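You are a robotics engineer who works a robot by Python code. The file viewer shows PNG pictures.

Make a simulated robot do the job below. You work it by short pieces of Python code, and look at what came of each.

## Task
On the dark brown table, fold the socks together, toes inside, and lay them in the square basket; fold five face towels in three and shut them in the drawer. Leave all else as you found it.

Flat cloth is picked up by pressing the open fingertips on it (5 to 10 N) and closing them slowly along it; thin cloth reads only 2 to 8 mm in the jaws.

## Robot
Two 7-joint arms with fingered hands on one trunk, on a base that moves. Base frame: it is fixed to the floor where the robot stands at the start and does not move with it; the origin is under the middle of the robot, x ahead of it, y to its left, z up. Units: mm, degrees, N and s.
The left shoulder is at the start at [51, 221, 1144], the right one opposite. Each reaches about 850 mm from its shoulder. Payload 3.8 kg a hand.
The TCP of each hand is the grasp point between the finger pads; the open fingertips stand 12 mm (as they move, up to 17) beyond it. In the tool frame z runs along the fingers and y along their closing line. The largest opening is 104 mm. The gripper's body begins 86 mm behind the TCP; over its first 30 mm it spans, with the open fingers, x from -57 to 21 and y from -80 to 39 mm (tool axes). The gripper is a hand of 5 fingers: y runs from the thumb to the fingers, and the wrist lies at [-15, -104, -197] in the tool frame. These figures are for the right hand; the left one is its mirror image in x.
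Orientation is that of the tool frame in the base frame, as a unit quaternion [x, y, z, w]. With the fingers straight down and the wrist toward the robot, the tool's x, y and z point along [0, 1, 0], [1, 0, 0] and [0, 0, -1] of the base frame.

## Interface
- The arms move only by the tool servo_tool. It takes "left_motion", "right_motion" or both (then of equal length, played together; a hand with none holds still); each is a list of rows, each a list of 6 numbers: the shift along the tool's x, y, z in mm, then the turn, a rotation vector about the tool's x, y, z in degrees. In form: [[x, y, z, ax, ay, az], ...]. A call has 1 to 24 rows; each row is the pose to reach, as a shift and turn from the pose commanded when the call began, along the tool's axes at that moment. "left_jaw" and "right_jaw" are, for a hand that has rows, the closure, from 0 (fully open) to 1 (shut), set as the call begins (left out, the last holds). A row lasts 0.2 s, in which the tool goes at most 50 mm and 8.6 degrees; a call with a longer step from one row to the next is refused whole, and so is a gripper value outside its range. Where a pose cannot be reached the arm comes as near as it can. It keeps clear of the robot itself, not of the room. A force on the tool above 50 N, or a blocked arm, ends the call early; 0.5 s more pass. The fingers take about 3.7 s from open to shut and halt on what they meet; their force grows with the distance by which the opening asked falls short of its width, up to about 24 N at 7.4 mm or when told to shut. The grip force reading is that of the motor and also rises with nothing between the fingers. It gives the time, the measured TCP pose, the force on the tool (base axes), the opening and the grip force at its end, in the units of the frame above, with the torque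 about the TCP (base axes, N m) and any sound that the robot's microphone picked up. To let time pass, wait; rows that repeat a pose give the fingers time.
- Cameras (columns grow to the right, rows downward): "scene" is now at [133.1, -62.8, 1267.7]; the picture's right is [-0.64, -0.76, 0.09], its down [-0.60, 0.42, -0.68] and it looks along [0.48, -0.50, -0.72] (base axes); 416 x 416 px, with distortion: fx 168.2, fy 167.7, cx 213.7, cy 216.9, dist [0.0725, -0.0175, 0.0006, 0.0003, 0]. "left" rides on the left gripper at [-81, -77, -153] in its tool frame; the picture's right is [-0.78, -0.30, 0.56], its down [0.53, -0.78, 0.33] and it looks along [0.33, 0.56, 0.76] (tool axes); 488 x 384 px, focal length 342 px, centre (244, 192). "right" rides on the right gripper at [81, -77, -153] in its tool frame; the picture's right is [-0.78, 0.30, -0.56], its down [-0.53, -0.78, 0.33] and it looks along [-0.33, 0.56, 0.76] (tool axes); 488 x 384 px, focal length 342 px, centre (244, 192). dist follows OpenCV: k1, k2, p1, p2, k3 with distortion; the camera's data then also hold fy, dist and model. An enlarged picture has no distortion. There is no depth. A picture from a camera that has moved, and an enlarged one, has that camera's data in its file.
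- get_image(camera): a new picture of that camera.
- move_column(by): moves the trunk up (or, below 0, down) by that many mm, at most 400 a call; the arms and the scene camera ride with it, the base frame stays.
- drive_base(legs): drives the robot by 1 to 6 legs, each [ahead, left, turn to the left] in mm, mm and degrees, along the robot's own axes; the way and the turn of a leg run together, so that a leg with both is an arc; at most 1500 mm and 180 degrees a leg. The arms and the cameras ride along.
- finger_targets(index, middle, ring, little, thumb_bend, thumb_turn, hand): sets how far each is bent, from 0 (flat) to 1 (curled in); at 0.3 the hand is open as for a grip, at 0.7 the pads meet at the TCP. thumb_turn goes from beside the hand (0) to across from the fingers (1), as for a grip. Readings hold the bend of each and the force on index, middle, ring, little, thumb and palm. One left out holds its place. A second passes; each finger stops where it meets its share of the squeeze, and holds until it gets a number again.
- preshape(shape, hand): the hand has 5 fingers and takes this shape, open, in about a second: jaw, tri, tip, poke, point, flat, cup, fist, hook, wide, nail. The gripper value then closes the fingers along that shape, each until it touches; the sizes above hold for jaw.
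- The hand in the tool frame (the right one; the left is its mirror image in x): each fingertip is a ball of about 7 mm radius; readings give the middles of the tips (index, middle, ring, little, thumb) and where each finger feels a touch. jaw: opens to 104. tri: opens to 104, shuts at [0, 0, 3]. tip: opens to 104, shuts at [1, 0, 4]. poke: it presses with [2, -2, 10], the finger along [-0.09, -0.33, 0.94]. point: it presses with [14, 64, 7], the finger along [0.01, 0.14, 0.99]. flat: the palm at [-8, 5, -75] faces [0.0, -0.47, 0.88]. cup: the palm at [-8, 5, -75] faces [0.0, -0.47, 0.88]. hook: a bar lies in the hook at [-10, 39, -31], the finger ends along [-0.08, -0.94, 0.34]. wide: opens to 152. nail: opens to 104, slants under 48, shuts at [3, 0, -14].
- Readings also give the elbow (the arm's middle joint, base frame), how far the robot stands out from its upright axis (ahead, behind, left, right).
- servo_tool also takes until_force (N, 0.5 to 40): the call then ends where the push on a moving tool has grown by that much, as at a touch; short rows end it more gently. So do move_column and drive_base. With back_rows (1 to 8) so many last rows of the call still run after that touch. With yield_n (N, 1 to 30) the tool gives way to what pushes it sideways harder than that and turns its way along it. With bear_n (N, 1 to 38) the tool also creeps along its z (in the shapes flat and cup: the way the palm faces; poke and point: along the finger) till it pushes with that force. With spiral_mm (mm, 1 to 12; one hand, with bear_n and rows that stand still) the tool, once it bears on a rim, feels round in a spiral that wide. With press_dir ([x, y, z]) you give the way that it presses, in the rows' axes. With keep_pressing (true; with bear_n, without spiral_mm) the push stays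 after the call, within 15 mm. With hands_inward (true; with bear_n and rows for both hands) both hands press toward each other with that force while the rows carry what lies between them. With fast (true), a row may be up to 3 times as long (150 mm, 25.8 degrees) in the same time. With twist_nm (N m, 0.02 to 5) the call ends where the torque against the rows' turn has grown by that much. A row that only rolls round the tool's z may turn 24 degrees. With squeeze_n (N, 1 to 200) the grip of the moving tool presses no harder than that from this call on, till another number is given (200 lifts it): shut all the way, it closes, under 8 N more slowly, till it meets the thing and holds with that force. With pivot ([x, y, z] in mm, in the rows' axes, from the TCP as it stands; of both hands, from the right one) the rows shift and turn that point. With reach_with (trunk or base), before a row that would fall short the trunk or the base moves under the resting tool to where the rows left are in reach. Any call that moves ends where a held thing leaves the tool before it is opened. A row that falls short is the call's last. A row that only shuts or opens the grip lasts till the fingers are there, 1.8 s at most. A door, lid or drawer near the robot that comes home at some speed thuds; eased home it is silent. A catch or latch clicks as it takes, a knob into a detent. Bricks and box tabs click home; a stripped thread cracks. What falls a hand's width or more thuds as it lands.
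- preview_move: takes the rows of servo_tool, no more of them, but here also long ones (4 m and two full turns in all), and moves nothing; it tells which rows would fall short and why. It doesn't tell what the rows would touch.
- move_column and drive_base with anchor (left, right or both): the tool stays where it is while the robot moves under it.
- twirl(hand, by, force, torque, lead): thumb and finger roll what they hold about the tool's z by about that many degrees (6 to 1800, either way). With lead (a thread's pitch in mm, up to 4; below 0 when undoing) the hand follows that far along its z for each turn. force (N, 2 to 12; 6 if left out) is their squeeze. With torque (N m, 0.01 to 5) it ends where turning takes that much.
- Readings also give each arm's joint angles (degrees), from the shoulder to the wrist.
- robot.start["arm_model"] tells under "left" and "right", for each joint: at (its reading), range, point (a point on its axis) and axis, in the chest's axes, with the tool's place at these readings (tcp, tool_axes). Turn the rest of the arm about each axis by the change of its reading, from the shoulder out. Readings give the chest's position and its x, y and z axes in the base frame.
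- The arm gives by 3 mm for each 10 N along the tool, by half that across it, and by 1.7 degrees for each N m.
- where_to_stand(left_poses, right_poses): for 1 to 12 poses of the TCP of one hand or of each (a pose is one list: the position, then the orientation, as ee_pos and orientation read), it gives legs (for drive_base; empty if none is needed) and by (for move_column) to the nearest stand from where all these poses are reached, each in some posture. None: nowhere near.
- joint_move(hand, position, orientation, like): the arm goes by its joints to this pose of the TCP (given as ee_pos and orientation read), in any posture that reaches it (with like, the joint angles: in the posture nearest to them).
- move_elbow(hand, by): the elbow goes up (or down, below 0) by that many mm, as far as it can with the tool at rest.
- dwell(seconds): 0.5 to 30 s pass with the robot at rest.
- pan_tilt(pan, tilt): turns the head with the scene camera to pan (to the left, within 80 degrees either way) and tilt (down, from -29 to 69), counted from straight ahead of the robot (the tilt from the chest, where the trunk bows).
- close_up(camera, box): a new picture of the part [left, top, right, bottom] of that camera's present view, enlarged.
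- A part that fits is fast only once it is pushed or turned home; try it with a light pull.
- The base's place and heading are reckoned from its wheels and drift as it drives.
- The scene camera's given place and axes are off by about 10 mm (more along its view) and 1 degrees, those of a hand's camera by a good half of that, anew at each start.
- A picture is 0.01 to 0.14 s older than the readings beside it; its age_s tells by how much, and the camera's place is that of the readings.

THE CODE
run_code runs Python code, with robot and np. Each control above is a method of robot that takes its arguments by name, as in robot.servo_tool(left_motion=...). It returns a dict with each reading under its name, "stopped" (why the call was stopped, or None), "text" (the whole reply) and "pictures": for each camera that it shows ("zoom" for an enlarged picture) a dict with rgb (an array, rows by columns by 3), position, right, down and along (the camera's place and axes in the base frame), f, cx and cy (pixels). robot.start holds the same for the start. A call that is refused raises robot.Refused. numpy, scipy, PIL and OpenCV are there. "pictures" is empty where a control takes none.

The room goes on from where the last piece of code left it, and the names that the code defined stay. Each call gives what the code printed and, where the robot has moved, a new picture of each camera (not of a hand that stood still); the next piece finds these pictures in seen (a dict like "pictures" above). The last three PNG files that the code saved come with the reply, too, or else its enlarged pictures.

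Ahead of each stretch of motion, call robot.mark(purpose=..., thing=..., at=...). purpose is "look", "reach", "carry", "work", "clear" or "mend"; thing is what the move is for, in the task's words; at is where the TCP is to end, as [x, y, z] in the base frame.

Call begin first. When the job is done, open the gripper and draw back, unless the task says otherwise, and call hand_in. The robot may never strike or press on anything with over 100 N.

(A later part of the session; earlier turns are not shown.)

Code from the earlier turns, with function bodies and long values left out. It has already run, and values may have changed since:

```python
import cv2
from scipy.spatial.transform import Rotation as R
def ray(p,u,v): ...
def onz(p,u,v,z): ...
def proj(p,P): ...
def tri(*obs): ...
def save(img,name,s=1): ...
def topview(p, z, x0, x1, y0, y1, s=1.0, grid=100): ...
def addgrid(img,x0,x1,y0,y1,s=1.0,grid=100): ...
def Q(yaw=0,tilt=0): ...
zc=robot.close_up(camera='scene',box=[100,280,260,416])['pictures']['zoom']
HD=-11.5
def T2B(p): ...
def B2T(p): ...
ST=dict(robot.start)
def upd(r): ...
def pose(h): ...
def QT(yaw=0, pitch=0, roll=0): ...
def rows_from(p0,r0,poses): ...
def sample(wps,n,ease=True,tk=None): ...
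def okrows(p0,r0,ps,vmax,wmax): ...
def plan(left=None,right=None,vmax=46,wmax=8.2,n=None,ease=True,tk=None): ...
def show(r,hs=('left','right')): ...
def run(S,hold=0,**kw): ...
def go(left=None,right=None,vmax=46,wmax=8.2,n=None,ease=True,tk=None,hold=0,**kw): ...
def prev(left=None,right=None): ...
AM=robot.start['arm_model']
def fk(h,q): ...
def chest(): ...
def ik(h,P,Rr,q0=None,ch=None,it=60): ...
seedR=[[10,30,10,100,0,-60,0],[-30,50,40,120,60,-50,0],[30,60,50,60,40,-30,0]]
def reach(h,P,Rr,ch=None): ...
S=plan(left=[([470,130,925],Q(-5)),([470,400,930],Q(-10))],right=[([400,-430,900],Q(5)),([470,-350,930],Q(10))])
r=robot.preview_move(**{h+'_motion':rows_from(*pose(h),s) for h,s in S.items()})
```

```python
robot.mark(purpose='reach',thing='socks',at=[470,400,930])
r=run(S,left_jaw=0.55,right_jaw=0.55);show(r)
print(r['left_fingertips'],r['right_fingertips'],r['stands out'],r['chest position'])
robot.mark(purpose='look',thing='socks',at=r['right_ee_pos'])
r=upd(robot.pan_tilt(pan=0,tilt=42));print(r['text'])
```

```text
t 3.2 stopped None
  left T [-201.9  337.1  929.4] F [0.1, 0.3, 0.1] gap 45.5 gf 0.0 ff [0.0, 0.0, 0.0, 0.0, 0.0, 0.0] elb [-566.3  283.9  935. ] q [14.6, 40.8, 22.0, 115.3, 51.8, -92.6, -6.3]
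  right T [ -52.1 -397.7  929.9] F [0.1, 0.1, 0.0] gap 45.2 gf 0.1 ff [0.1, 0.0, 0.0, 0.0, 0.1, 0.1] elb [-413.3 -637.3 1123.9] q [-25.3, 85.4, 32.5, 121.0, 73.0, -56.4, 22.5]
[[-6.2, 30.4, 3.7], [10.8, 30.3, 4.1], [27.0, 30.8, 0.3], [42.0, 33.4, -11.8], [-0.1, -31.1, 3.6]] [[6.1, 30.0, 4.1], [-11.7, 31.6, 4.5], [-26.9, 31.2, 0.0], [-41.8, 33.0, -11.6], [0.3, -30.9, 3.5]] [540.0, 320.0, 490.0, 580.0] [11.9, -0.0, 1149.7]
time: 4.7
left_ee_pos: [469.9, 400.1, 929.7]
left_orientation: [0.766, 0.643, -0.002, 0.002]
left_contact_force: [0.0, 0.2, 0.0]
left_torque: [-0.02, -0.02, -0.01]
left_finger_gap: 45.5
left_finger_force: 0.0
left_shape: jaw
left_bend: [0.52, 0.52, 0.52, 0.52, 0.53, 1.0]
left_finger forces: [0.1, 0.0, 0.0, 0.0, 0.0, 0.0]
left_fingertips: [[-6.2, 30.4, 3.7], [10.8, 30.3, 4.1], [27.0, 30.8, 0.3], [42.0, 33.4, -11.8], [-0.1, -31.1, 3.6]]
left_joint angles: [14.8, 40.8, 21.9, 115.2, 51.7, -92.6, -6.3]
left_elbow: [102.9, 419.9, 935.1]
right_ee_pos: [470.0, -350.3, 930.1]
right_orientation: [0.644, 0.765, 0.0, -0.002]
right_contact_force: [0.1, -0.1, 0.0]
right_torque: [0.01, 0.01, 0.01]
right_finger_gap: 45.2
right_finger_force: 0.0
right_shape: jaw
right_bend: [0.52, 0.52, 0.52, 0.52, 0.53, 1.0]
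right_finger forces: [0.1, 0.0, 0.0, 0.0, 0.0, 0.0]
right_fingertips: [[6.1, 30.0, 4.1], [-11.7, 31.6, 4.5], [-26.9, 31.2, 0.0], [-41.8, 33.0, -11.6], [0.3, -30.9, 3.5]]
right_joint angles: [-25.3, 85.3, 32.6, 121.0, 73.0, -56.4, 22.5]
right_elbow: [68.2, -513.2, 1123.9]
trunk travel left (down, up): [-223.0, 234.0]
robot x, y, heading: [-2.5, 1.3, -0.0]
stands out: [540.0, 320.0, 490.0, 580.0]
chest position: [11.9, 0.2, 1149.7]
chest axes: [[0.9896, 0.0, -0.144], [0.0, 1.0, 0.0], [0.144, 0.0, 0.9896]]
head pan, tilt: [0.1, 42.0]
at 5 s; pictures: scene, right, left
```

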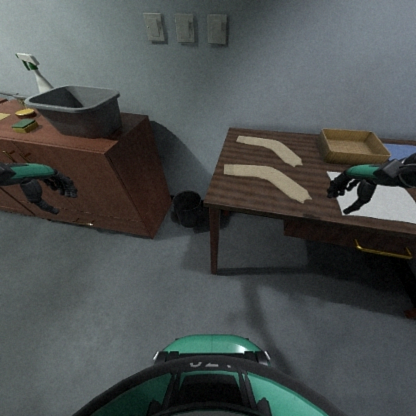

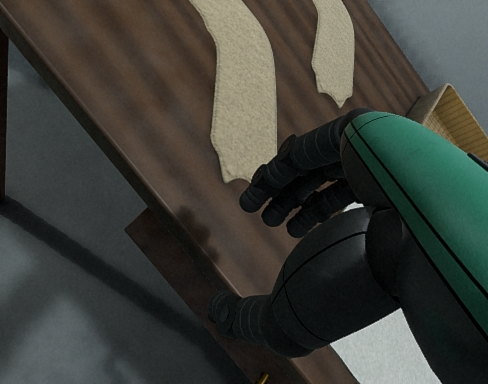

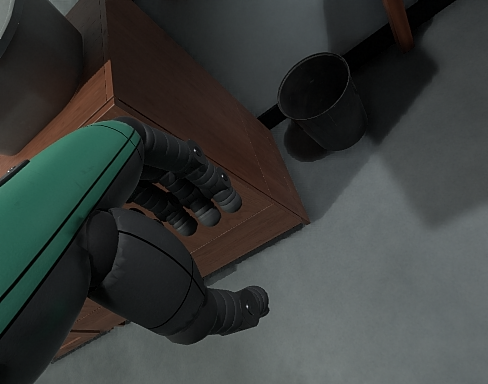

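```python
p=seen['scene'];print(p['position'],p['along'])
print('cab floor',B2T(onz(p,152,238,0)),'cab top',tri((p,104,152),(seen['left'],114,98)))
print('leg',B2T(onz(p,214,274,0)),'base',onz(p,153,360,250),onz(p,270,360,250),onz(p,210,335,250))
print('corner',B2T(onz(p,204,201,805)))
def rob():
    x,y,h=ST['robot x, y, heading'];return np.array([x,y,0.]),h
def leg_to(a,b,hd=0):
    P,h=rob();d=T2B([a,b,0])-P;th=(HD+hd)-h
    v=R.from_euler('z',-(h+th/2),degrees=True).apply(d)
    t=np.radians(th)/2;s=1 if abs(t)<1e-6 else np.sin(t)/t
    return [float(v[0]/s),float(v[1]/s),float(th)]
def drive(a,b,hd=0,**kw):
    L=leg_to(a,b,hd);r=upd(robot.drive_base(legs=[L],**kw));print('leg',np.round(L,1),'now',B2T(rob()[0]),rob()[1]-HD);show(r);return r
robot.mark(purpose='reach',thing='socks',at=list(T2B([250,25,930])))
r=drive(-225,-375)
```

```text
[ 154.3    0.1 1261.5] [ 0.6  0.  -0.8]
cab floor [250.6 573.9   0. ] cab top (array([896.2, 507.1, 835.4]), [1.4269671946977815, 1.4269671946977867])
leg [ 44.4 -21.5   0. ] base [163.1 270.9 250. ] [ 163.7 -250.2  250. ] [249.3  18.6 250. ]
corner [ 10.1  11.4 805. ]
leg [ 336.1 -263.2  -11.5] now [-219.3 -370.1    0. ] -0.1999999999999993
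t 7.6 stopped None
  left T [249.5  27.4 929.5] F [0.1, -0.2, -0.1] gap 45.5 gf 0.0 ff [0.0, 0.0, 0.0, 0.1, 0.0, 0.0] elb [-119.5   49.4  935. ] q [14.8, 40.9, 21.9, 115.2, 51.7, -92.7, -6.3]
  right T [ 248.4 -722.9  928.7] F [0.2, -0.4, 0.0] gap 45.2 gf 0.1 ff [0.0, 0.1, 0.0, 0.0, 0.1, 0.0] elb [-156.  -884.8 1124. ] q [-25.3, 85.3, 32.6, 121.0, 73.1, -56.4, 22.4]
at 8 s; pictures: scene, right, left
```

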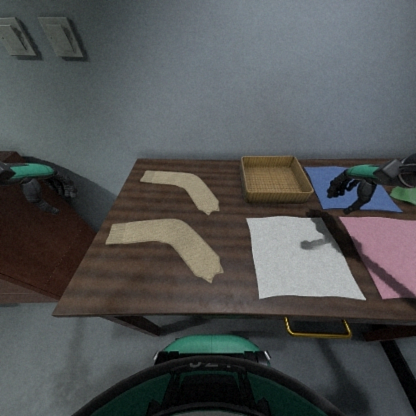

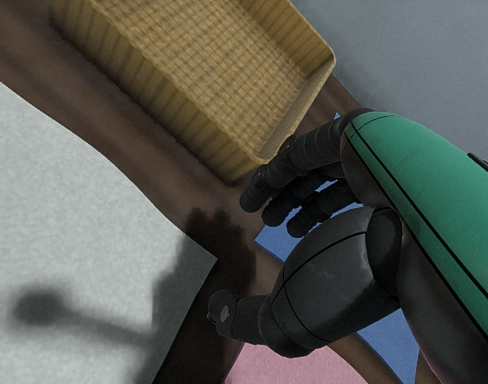

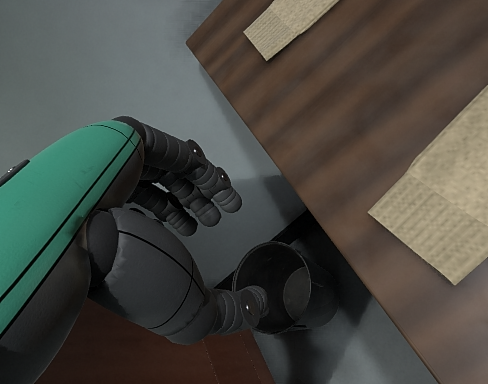

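```python
CAL=dict(rot=np.zeros(3),t=np.zeros(3))
def fix(p):
    p=dict(p);A=np.array([p['right'],p['down'],p['along']]).T
    A2=A@R.from_rotvec(CAL['rot']).as_matrix()
    p['position']=np.array(p['position'])+A@CAL['t'];p['right'],p['down'],p['along']=A2.T
    return p
def zoom(box,cam='scene',raw=False):
    z=robot.close_up(camera=cam,box=[int(round(x)) for x in box])['pictures']['zoom']
    return fix(z) if cam=='scene' and not raw else z
def scene(): return fix(robot.get_image(camera='scene')['pictures']['scene'])
def gridP(B,z,s):
    a0,a1,b0,b1=B
    A,Bb=np.meshgrid(np.arange(a1,a0,-1/s),np.arange(b1,b0,-1/s),indexing='ij')
    return T2B(np.stack([A.ravel(),Bb.ravel(),np.full(A.size,z)],-1)),A.shape
def warp(p,P,shape):
    uv=proj(p,P).astype(np.float32).reshape(shape+(2,));H,W=p['rgb'].shape[:2]
    zz=((P-p['position'])@p['along']).reshape(shape);uv[zz<=1]=-100
    w=np.clip(np.minimum(np.minimum(uv[...,0],W-1-uv[...,0]),np.minimum(uv[...,1],H-1-uv[...,1])),0,30)
    return cv2.remap(np.ascontiguousarray(p['rgb']),uv[...,0],uv[...,1],cv2.INTER_CUBIC).astype(float),w
def scan(B,z=809,s=1.5,tile=100):
    P,shape=gridP(B,z,s);p=scene()
    uv=proj(p,P[::37]);u0,v0=np.clip(uv.min(0)-3,0,416);u1,v1=np.clip(uv.max(0)+3,0,416)
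    nu=max(1,int(np.ceil((u1-u0-tile)/(tile*.75)))+1);nv=max(1,int(np.ceil((v1-v0-tile)/(tile*.75)))+1)
    acc=np.zeros(shape+(3,));ws=np.zeros(shape)
    us=np.linspace(u0,u1-tile,nu) if nu>1 else [(u0+u1-tile)/2];vs=np.linspace(v0,v1-tile,nv) if nv>1 else [(v0+v1-tile)/2]
    for u in us:
        for v in vs:
            u=min(max(u,0),416-tile);v=min(max(v,0),416-tile)
            im,w=warp(zoom([u,v,u+tile,v+tile]),P,shape);acc+=im*w[...,None];ws+=w
    im,w=warp(p,P,shape);acc+=im*1e-4;ws+=1e-4
    return np.clip(acc/ws[...,None],0,255).astype(np.uint8)
def handtop(p,B,z=809,s=1.5):
    P,shape=gridP(B,z,s);return np.clip(warp(p,P,shape)[0],0,255).astype(np.uint8)
def gam(im,g=.75): return np.clip((im/255.)**g*255,0,255).astype(np.uint8)
def top(B,name='a.png',z=809,s=1.5,grid=50,tile=100):
    im=scan(B,z,s,tile);save(addgrid(gam(im),*B,s=s,grid=grid),name);return im
K1=dict(seen)
B=(-30,690,-800,40)
im=top(B,s=1.3)
save(addgrid(gam(handtop(K1['left'],B,s=1.3)),*B,s=1.3,grid=50),'b.png')
save(addgrid(gam(handtop(K1['right'],B,s=1.3)),*B,s=1.3,grid=50),'c.png')
```

```text
at 8 s; pictures: a.png, b.png, c.png
```

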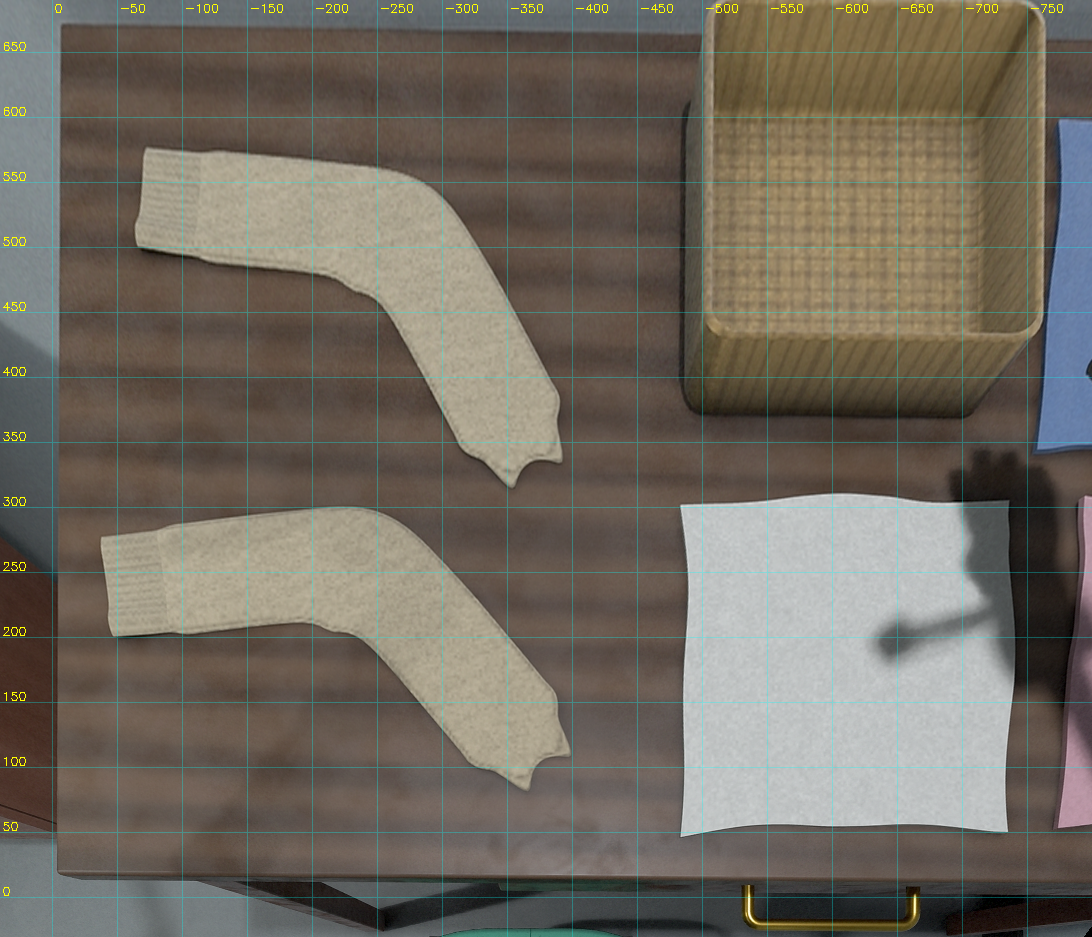

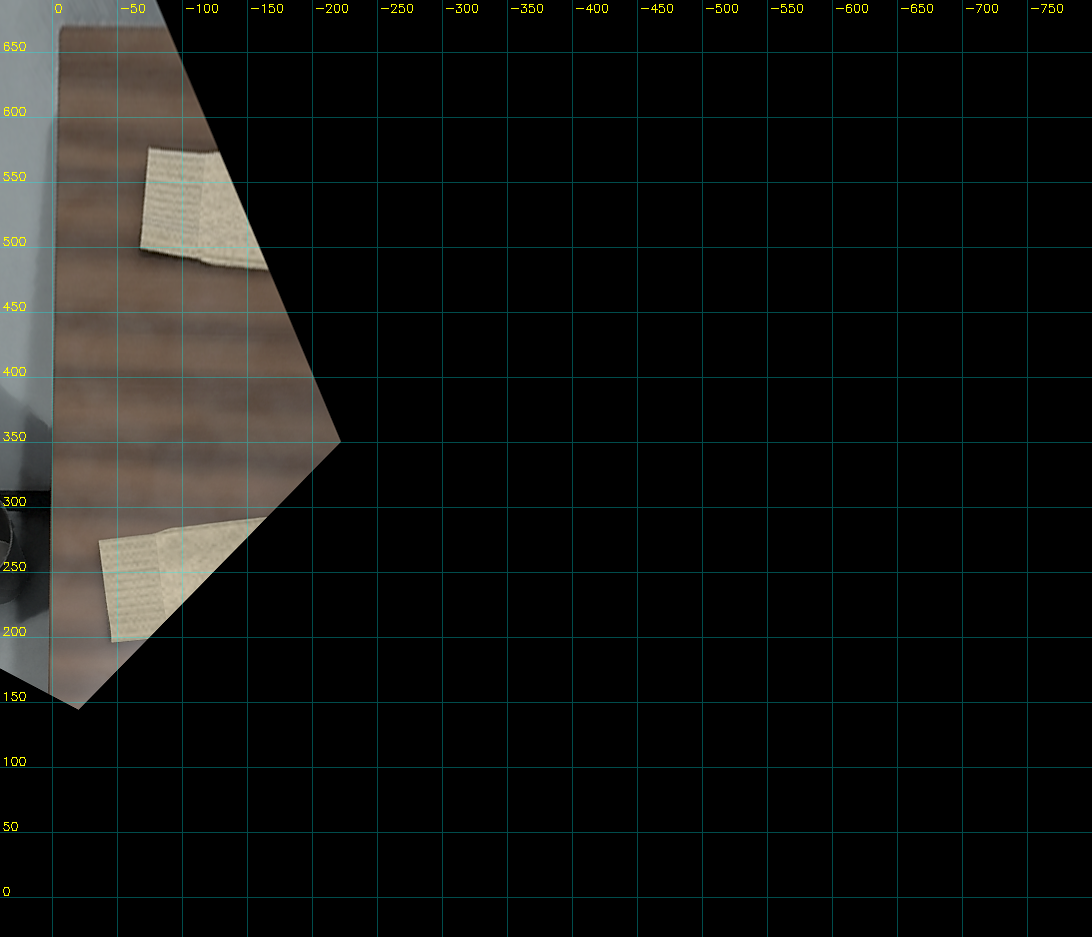

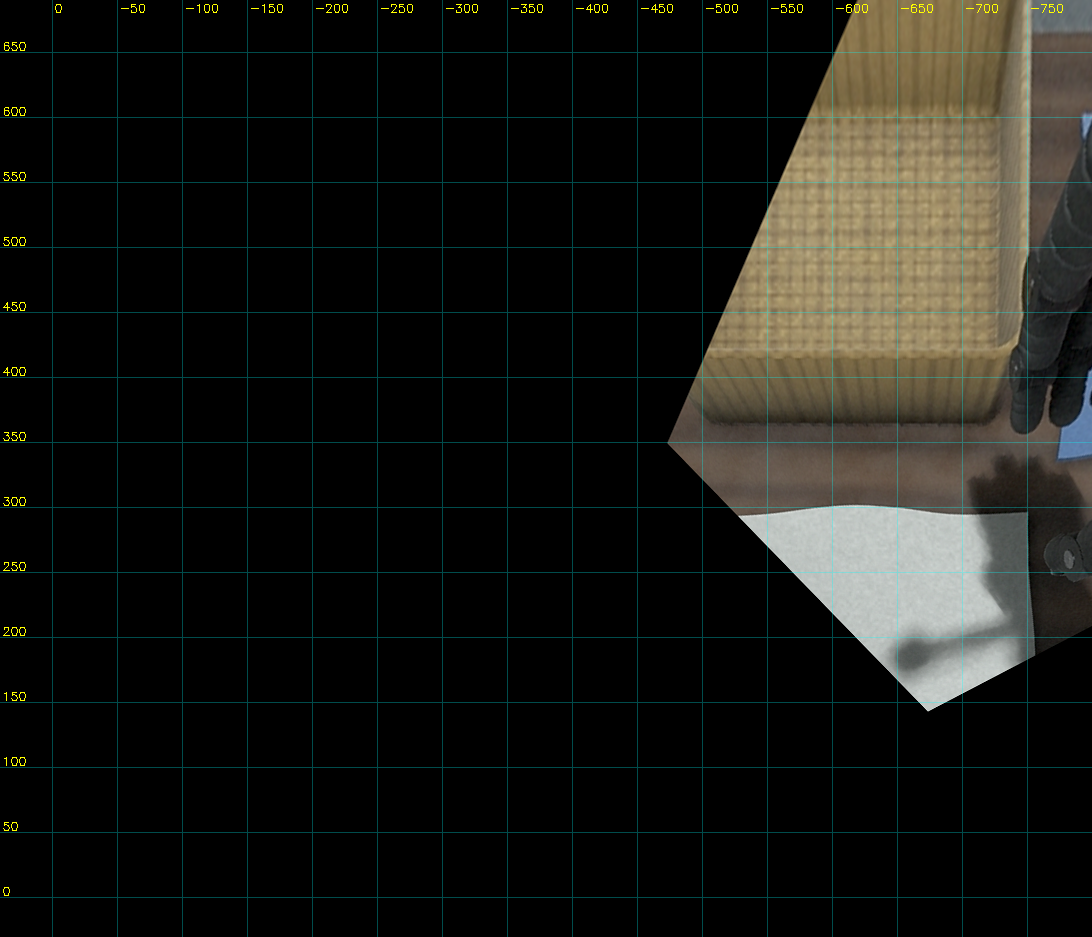

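```python
def tips(h):
    p,r=pose(h);return p+r.apply(np.array(ST[h+'_fingertips']))
def tipview(h,cam='scene',w=70,raw=False):
    if cam=='scene':
        uv=proj(scene(),tips(h)).mean(0);u=min(max(uv[0]-w/2,0),416-w);v=min(max(uv[1]-w/2,0),416-w)
        z=zoom([u,v,u+w,v+w],raw=raw)
    else: z=robot.get_image(camera=cam)['pictures'][cam]
    im=cv2.resize(gam(z['rgb'],.5),None,fx=2,fy=2,interpolation=cv2.INTER_CUBIC)
    for t in tips(h):
        u,v=proj(z,t)[0];rr=7*z['f']/((t-z['position'])@z['along'])
        cv2.circle(im,(int(2*u),int(2*v)),int(2*rr),(255,0,0),1)
    return im,z
a,zR=tipview('right');b,zL=tipview('left');c,_=tipview('right','right')
save(a,'a.png');save(b,'b.png');save(c,'c.png')
print(tri((K1['scene'],342,217.5),(K1['right'],218,258.5)))
```

```text
(array([ 700.1, -733.2,  886.4]), [8.140903716957892, 8.14090371695772])
at 8 s; pictures: a.png, b.png, c.png
```

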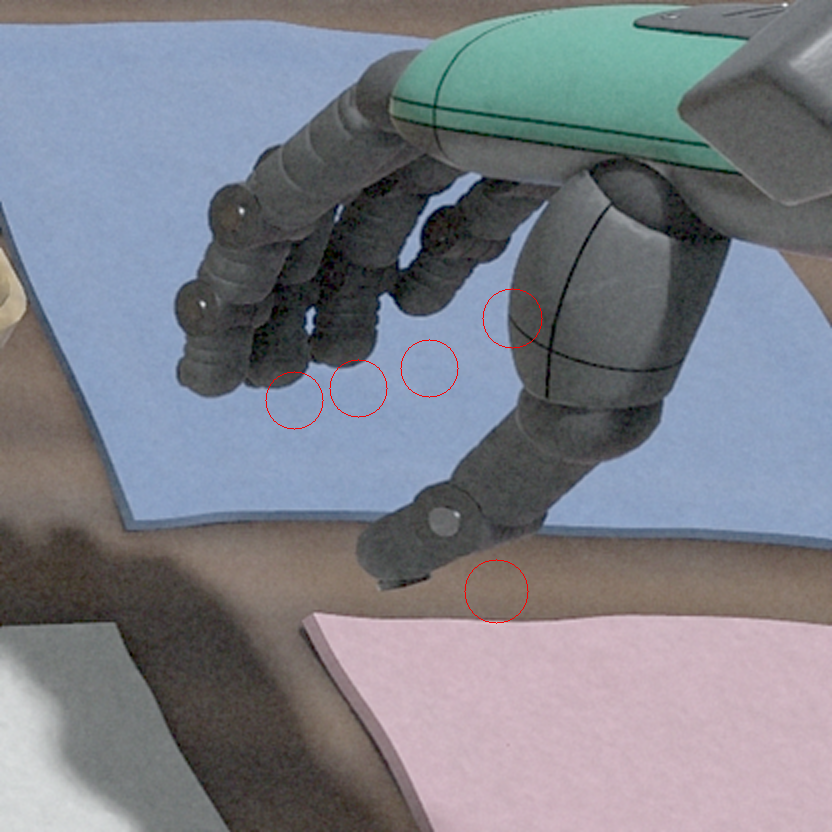

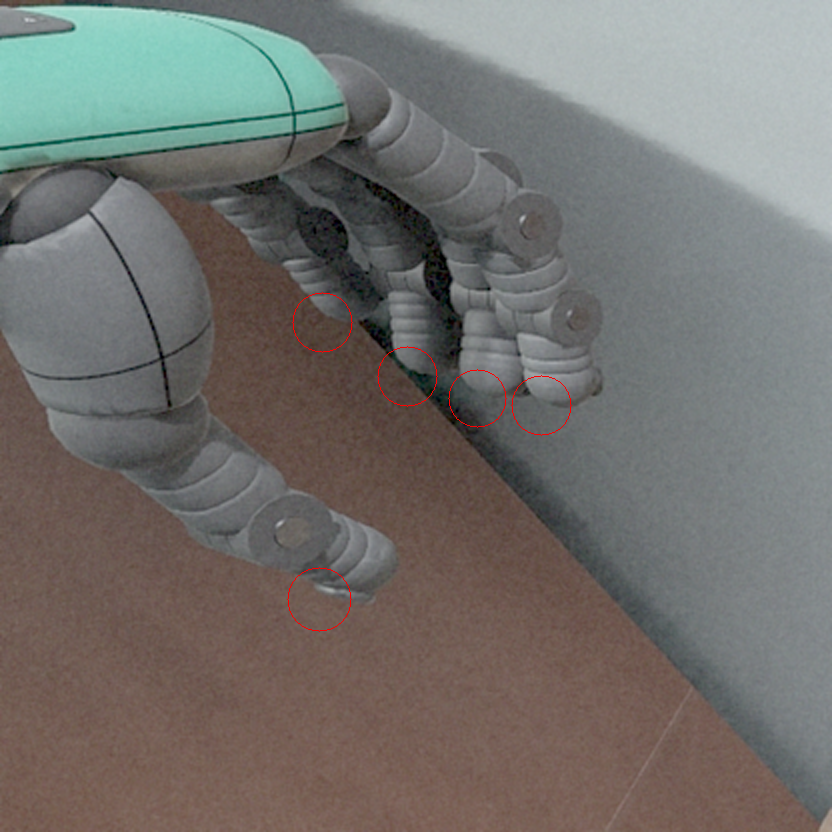

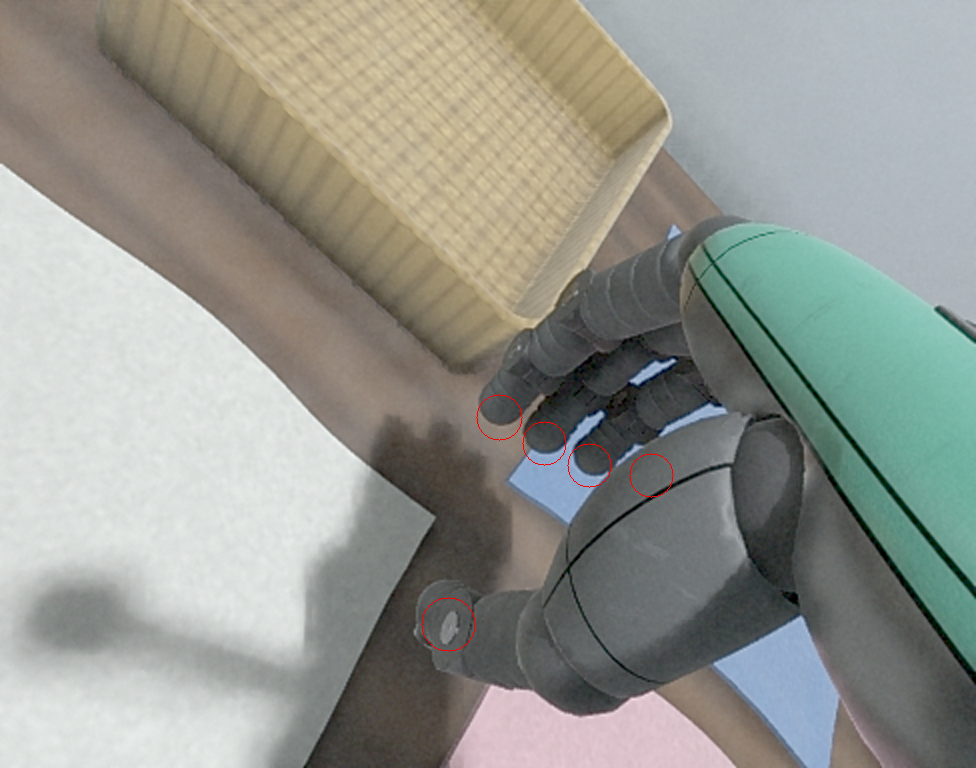

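```python
from scipy.optimize import least_squares
def geo(p): return {k:v for k,v in p.items() if k!='rgb'}
OBS=[]  # (raw scene geometry, u, v, 3D point)
for z,h,px in((zR,'right',[(214,366),(281,357),(345,338),(423,287),(390,553)]),(zL,'left',[(555,376),(490,366),(418,346),(337,292),(365,562)])):
    for t,(u,v) in zip(tips(h),px): OBS.append((geo(z),u/2,v/2,t))
def tpx(B,s,c,r,z=809): return T2B([B[1]-r/s,B[3]-c/s,z])
PAIR=[]
ps=geo(K1['scene'])
for cam,(c1,r1),(c2,r2) in[('left',(146,148),(149,148)),('left',(136,246),(141,249)),('left',(101,538),(99,541)),('left',(112,636),(112,642)),('right',(1009,500),(1028,513)),('right',(1037,449),(1057,458)),('right',(840,493),(857,505))]:
    PAIR.append((ps,*proj(ps,tpx(B,1.3,c1,r1))[0],geo(K1[cam]),*proj(K1[cam],tpx(B,1.3,c2,r2))[0]))
def fitcal(zfix=None):
    def res(x):
        CAL['rot']=x[:3];CAL['t']=x[3:6];out=list(x[:3]/np.radians(1.))+list(x[3:6]/[8,8,14])
        for g,u,v,P in OBS:
            o,d=ray(fix(g),u,v);w=P-o;out+=list((w-d*(w@d))/5)
        zz=x[6] if zfix is None else zfix
        for g,u,v,gh,uh,vh in PAIR:
            out+=list((onz(fix(g),u,v,zz)-onz(gh,uh,vh,zz))[:2]/5)
        out.append((x[6]-809)/20)
        return np.array(out)
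    s=least_squares(res,np.r_[np.zeros(6),809],x_scale=[.01]*3+[5]*4);rr=res(s.x)
    print('rot',np.degrees(s.x[:3]).round(2).tolist(),'t',s.x[3:6],'z',s.x[6]);print((rr[6:]*5).round(1))
fitcal()
B=(50,620,-450,0)
im=top(B,s=1.8)
```

```text
rot [0.28, 0.51, 0.22] t [  1.5   9.8 -14.4] z 805.276203309529
[-1.6 -0.4 -0.9 -0.4  0.4 -0.9 -0.6 -0.1 -0.4 -1.1 -0.1 -0.9 -1.6 -2.2
  1.5 -1.6  0.5 -1.6 -2.1  0.4 -2.3 -1.8  0.  -2.3 -2.   0.4 -2.3 -3.
  3.8  0.4 -2.3  1.1 -0.8  2.8 -4.3 -0.7 -2.4  0.9  0.2 -0.7 -2.3 -0.3
  0.3 -0.4 -0.9]
at 8 s; pictures: a.png
```

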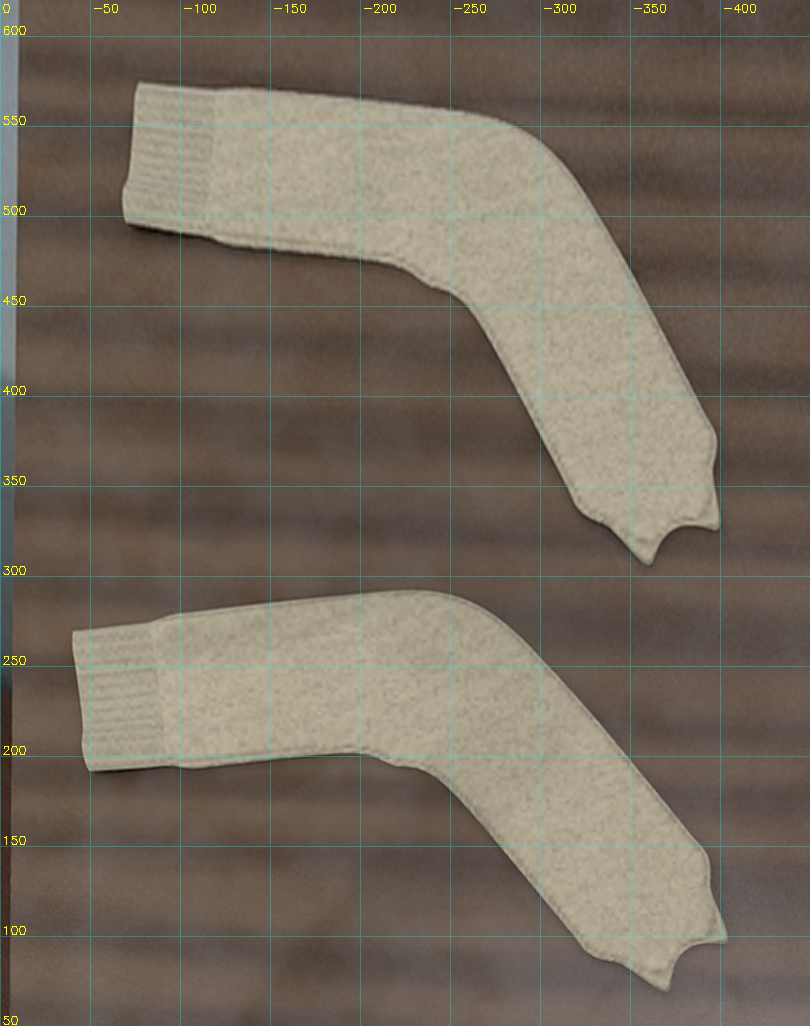

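```python
def W(a,b,z,yaw=0,pitch=0,roll=0): return (T2B([a,b,z]),QT(yaw,pitch,roll))
def check(S):
    out=True
    n=len(next(iter(S.values())));idx=sorted(set(np.linspace(0,n-1,min(n,24)).round().astype(int)))
    r=robot.preview_move(**{h+'_motion':rows_from(*pose(h),[s[i] for i in idx]) for h,s in S.items()})
    t=[l for l in r['text'].split('\n') if 'fingertips' not in l]
    ok=any('every row is in reach' in l for l in t) and not any('fall short' in l for l in t)
    if not ok: print('\n'.join(t))
    return ok
def gos(left=None,right=None,vmax=46,wmax=8.2,n=None,ease=True,tk=None,hold=0,force=False,**kw):
    S=plan(left,right,vmax,wmax,n,ease,tk)
    if not check(S) and not force: raise RuntimeError('not in reach')
    r=run(S,hold,**kw);show(r,list(S));return r
robot.mark(purpose='reach',thing='far sock',at=list(T2B([529,-122,832])))
r=gos(left=[W(480,-95,885,-5),W(528,-122,832,-5)],right=[W(320,-430,905,22),W(370,-347,832,28)])
print(r['chest position'])
```

```text
t 12.4 stopped None
  left T [ 526.6 -121.4  833.7] F [0.1, 0.3, 0.0] gap 45.5 gf 0.1 ff [0.0, 0.0, 0.1, 0.1, 0.0, 0.0] elb [  94.2  -98.1 1029.7] q [69.4, 12.3, -20.4, 36.5, 26.2, -57.9, -3.6]
  right T [ 368.7 -346.   834. ] F [-0.1, 0.1, 0.1] gap 45.2 gf 0.1 ff [0.1, 0.0, 0.0, 0.0, 0.1, 0.0] elb [  54.5 -634.9  961.9] q [55.7, 12.8, -50.4, 83.3, 30.7, -71.0, 20.6]
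[319.7, -292.5, 1149.8]
at 12 s; pictures: scene, right, left
```

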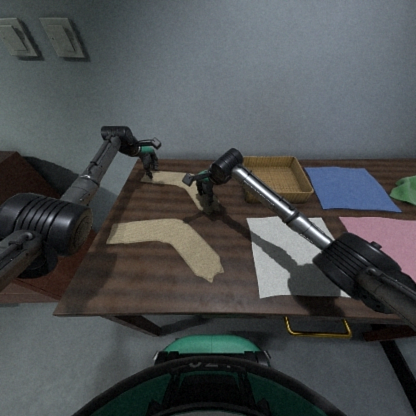

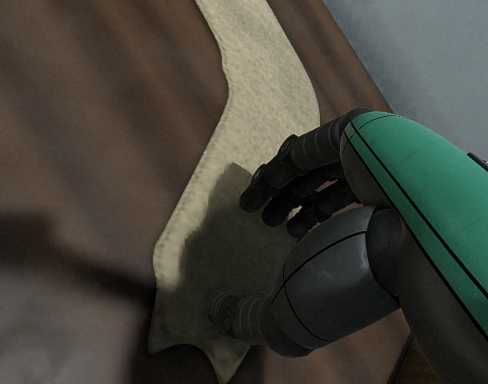

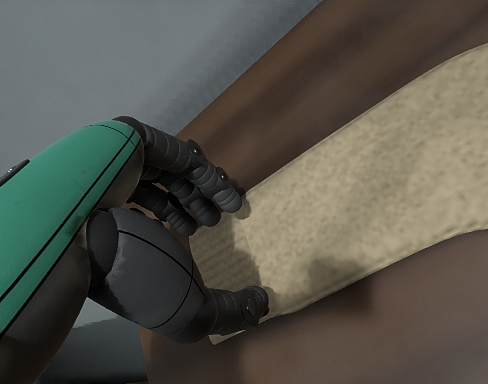

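```python
Z6=[0.]*6
def still(hs,n,**kw):
    r=upd(robot.servo_tool(**{h+'_motion':[Z6]*n for h in hs},**kw));show(r,hs);return r
def marks(im,B,s,pts,col=(255,0,0),rad=7):
    for P in pts:
        t=B2T(P);cv2.circle(im,(int((B[3]-t[1])*s),int((B[1]-t[0])*s)),int(rad*s),col,1)
    return im
robot.mark(purpose='reach',thing='far sock',at=list(T2B([528,-122,815])))
r=still(['left','right'],8,bear_n=6)
print(r['text'])
```

```text
t 14.4 stopped None
  left T [ 526.6 -121.2  814.1] F [-0.2, -0.1, 0.9] gap 45.5 gf 0.2 ff [0.1, 0.0, 0.0, 0.1, 0.1, 0.0] elb [  94.  -102.2 1028.9] q [69.3, 11.5, -20.3, 32.9, 26.3, -54.6, -4.7]
  right T [ 369.  -345.9  814.9] F [0.1, -0.2, 0.9] gap 45.2 gf 0.0 ff [0.0, 0.0, 0.1, 0.0, 0.1, 0.0] elb [  50.  -633.8  956.8] q [54.4, 12.6, -50.9, 81.7, 29.8, -68.5, 20.3]
time: 14.4
left_ee_pos: [1092.2, -194.9, 814.1]
left_orientation: [0.801, 0.599, -0.001, 0.003]
left_contact_force: [-0.2, -0.1, 0.9]
left_mean force: [0.16, 0.14, 0.15]
left_torque: [-0.01, -0.01, 0.0]
left_finger_gap: 45.5
left_finger_force: 0.2
left_shape: jaw
left_bend: [0.52, 0.52, 0.52, 0.52, 0.53, 1.0]
left_finger forces: [0.1, 0.0, 0.0, 0.1, 0.1, 0.0]
left_fingertips: [[-6.2, 30.4, 3.7], [10.8, 30.3, 4.1], [27.0, 30.8, 0.3], [42.0, 33.4, -11.8], [-0.1, -31.1, 3.6]]
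left_joint angles: [69.3, 11.5, -20.3, 32.9, 26.3, -54.6, -4.7]
left_elbow: [672.0, -90.0, 1028.9]
right_ee_pos: [892.9, -383.6, 814.9]
right_orientation: [0.598, 0.802, 0.0, 0.001]
right_contact_force: [0.1, -0.2, 0.9]
right_mean force: [0.03, -0.02, 0.12]
right_torque: [-0.01, 0.02, 0.01]
right_finger_gap: 45.2
right_finger_force: 0.0
right_shape: jaw
right_bend: [0.52, 0.52, 0.52, 0.52, 0.53, 1.0]
right_finger forces: [0.0, 0.0, 0.1, 0.0, 0.1, 0.0]
right_fingertips: [[6.1, 30.0, 4.1], [-11.7, 31.6, 4.5], [-26.9, 31.2, 0.0], [-41.8, 33.0, -11.6], [0.3, -30.9, 3.5]]
right_joint angles: [54.4, 12.6, -50.9, 81.7, 29.8, -68.5, 20.3]
right_elbow: [522.9, -602.1, 956.8]
left joints allow a turn about the tool's z of: [10.0, -40.0]
right joints allow a turn about the tool's z of: [100.0, -80.0]
trunk travel left (down, up): [-222.0, 234.0]
robot x, y, heading: [311.4, -289.6, -11.7]
stands out: [820.0, 380.0, 360.0, 340.0]
chest position: [319.5, -292.5, 1149.8]
chest axes: [[0.9695, -0.1984, -0.144], [0.2004, 0.9797, 0.0], [0.1411, -0.0288, 0.9896]]
head pan, tilt: [0.1, 42.0]
at 14 s; pictures: scene, right, left
```

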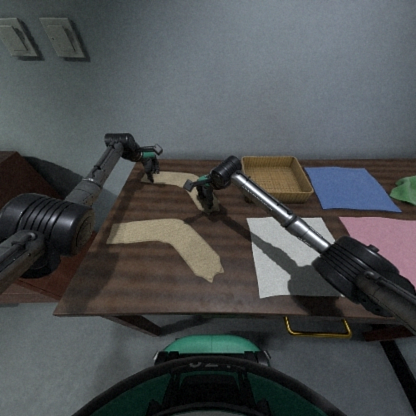

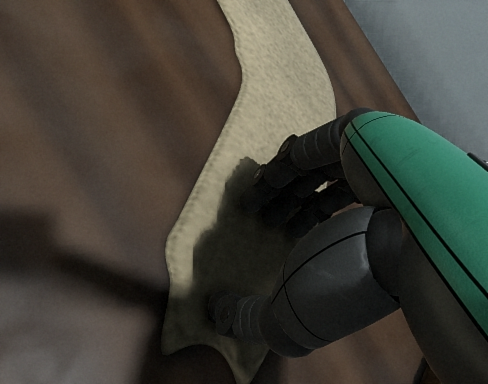

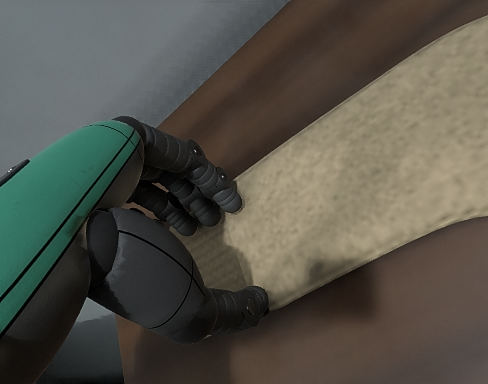

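```python
r=still(['left','right'],5,bear_n=7)
r=still(['left','right'],10,bear_n=7,left_jaw=1.0,right_jaw=1.0)
print(r['left_fingertips'],r['right_fingertips'])
a=zoom([125,140,245,260]);save(gam(a['rgb']),'a.png',2)
```

```text
t 15.6 stopped None
  left T [ 526.7 -121.4  813.3] F [-0.9, 0.9, 7.1] gap 46.1 gf 0.1 ff [0.0, 0.1, 0.0, 0.0, 0.0, 0.0] elb [  94.1 -103.1 1029.1] q [69.3, 11.3, -20.2, 32.2, 26.3, -53.6, -5.0]
  right T [ 369.  -345.5  813.6] F [0.2, -0.4, 6.0] gap 46.7 gf 0.1 ff [0.0, 0.0, 0.0, 0.0, 0.1, 0.0] elb [  49.9 -632.5  956. ] q [54.2, 12.5, -51.0, 81.3, 29.7, -68.0, 20.2]
t 20.1 stopped None
  left T [ 526.5 -121.7  814. ] F [-0.6, 0.2, 6.9] gap 0.0 gf 24.4 ff [0.0, 0.0, 0.0, 0.1, 0.1, 0.0] elb [  95.3 -103.1 1029.9] q [69.5, 11.3, -20.1, 32.1, 26.4, -53.8, -5.1]
  right T [ 368.3 -344.   814.3] F [-1.0, 1.8, 7.2] gap 0.0 gf 23.8 ff [0.0, 0.0, 0.0, 0.1, 0.0, 0.0] elb [  49.9 -632.5  956. ] q [54.2, 12.5, -51.0, 81.4, 29.7, -68.0, 20.2]
[[-6.1, 4.2, 4.6], [12.0, 3.0, 4.0], [26.9, 0.1, 1.0], [42.7, 2.0, -12.3], [-0.4, -9.6, 3.8]] [[7.4, 3.3, 3.2], [-12.9, 3.2, 3.8], [-27.2, 0.0, 0.8], [-43.1, 2.8, -11.4], [-1.1, -8.9, 4.3]]
at 20 s; pictures: scene, right, left, a.png
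```

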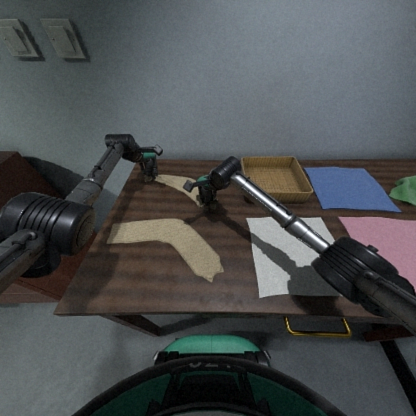

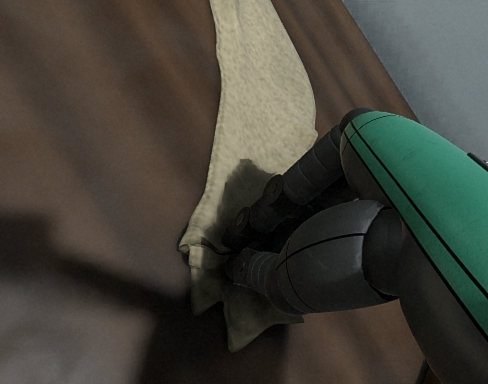

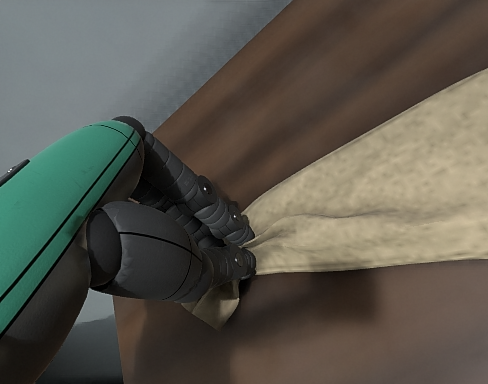

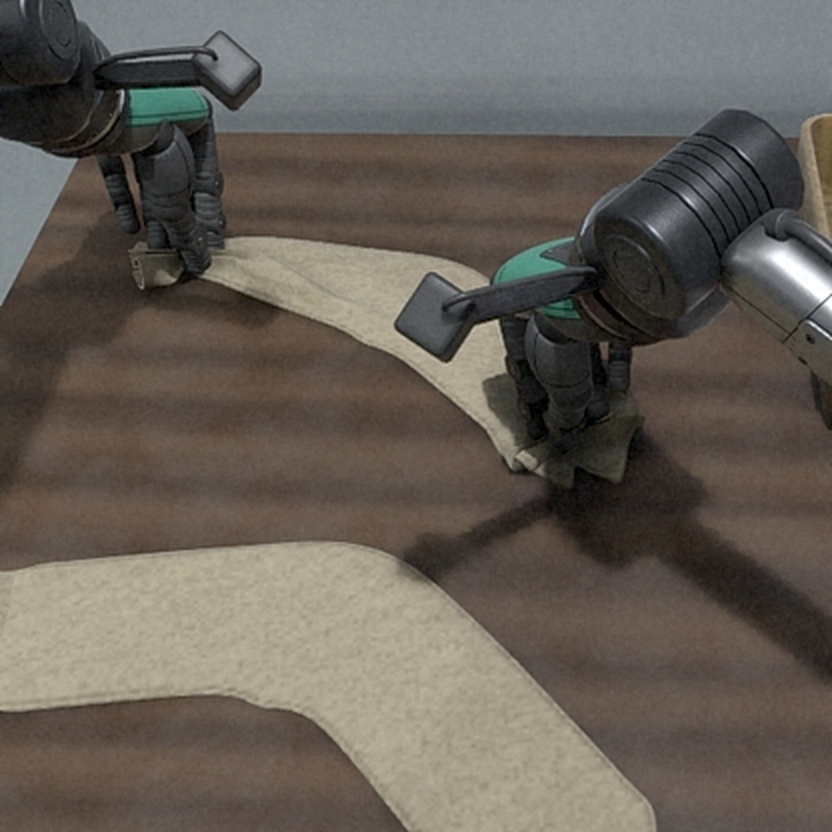

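```python
robot.mark(purpose='carry',thing='far sock onto the near sock',at=list(T2B([233,-94,822])))
r=gos(left=[W(510,-121,870,-4),W(400,-108,900,3),W(285,-97,895,7)],right=[W(366,-334,870,29),W(285,-333,900,36),W(196,-333,895,40)],vmax=30,tk=[0,.25,.65,1])
a=zoom([100,150,250,300]);save(gam(a['rgb']),'a.png',2)
```

```text
t 23.9 stopped None
  left T [285.  -96.3 891.7] F [0.1, 0.2, -0.1] gap 0.0 gf 23.9 ff [0.1, 0.1, 0.0, 0.1, 0.1, 0.0] elb [-78.7   3.5 912.2] q [23.3, 32.1, -5.3, 120.5, 23.2, -94.3, 24.8]
  right T [ 197.  -334.   891.1] F [0.0, 0.2, 0.1] gap 0.0 gf 24.3 ff [0.0, 0.0, 0.1, 0.0, 0.0, 0.0] elb [  16.  -682.5  938. ] q [46.9, 22.5, -51.9, 122.0, 33.4, -88.6, 27.5]
at 24 s; pictures: scene, right, left, a.png
```

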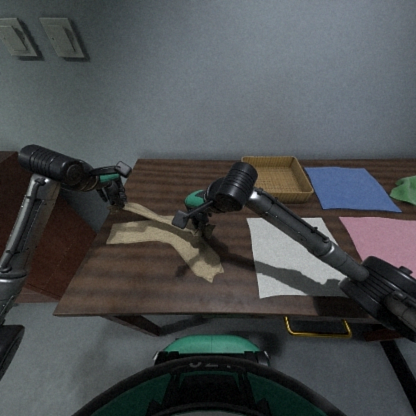

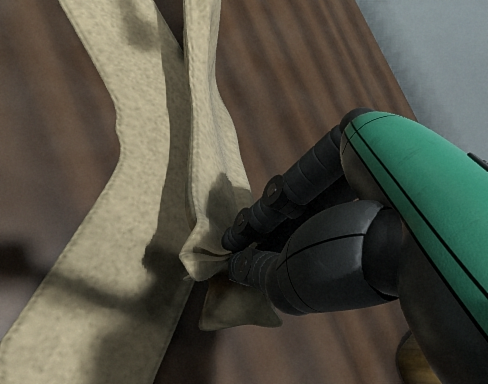

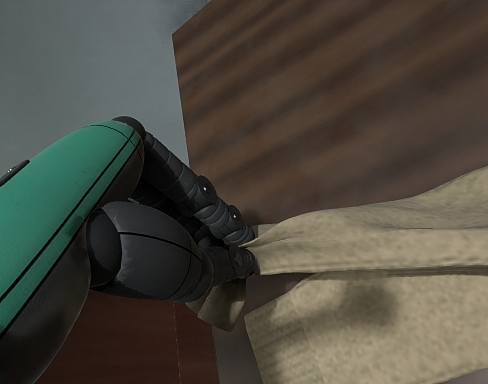

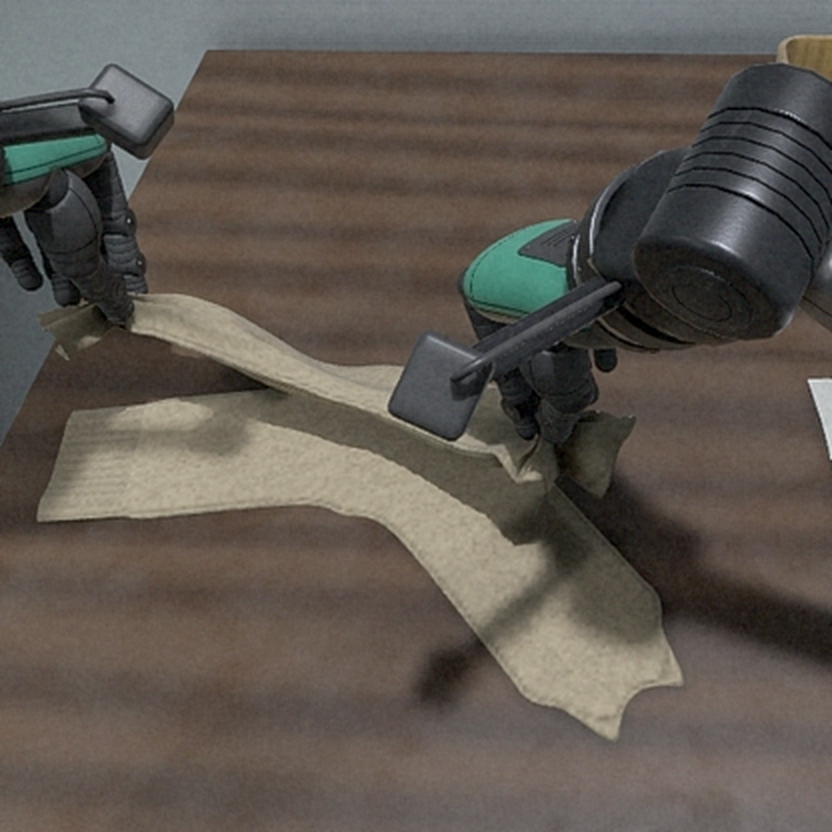

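```python
r=gos(left=[W(272,-96,855,7),W(233,-95,825,7)],right=[W(185,-332,855,40),W(144,-332,825,40)],vmax=16,tk=[0,.45,1])
a=zoom([95,170,245,320]);save(gam(a['rgb']),'a.png',2)
B=(30,380,-450,0);im=top(B,'b.png',z=806,s=1.8)
```

```text
t 26.4 stopped None
  left T [233.6 -94.8 824.1] F [0.1, 0.0, 0.1] gap 0.0 gf 23.6 ff [0.1, 0.0, 0.0, 0.0, 0.0, 0.1] elb [-160.    11.4  899.1] q [4.0, 33.7, -1.3, 127.6, 20.3, -83.2, 27.1]
  right T [ 144.4 -332.   823.9] F [0.3, 0.0, 1.0] gap 0.0 gf 24.2 ff [0.0, 0.0, 0.0, 0.0, 0.0, 0.1] elb [ -30.8 -703.3  912.1] q [36.4, 27.3, -59.2, 127.7, 21.3, -81.8, 31.5]
at 26 s; pictures: scene, right, left, a.png, b.png
```

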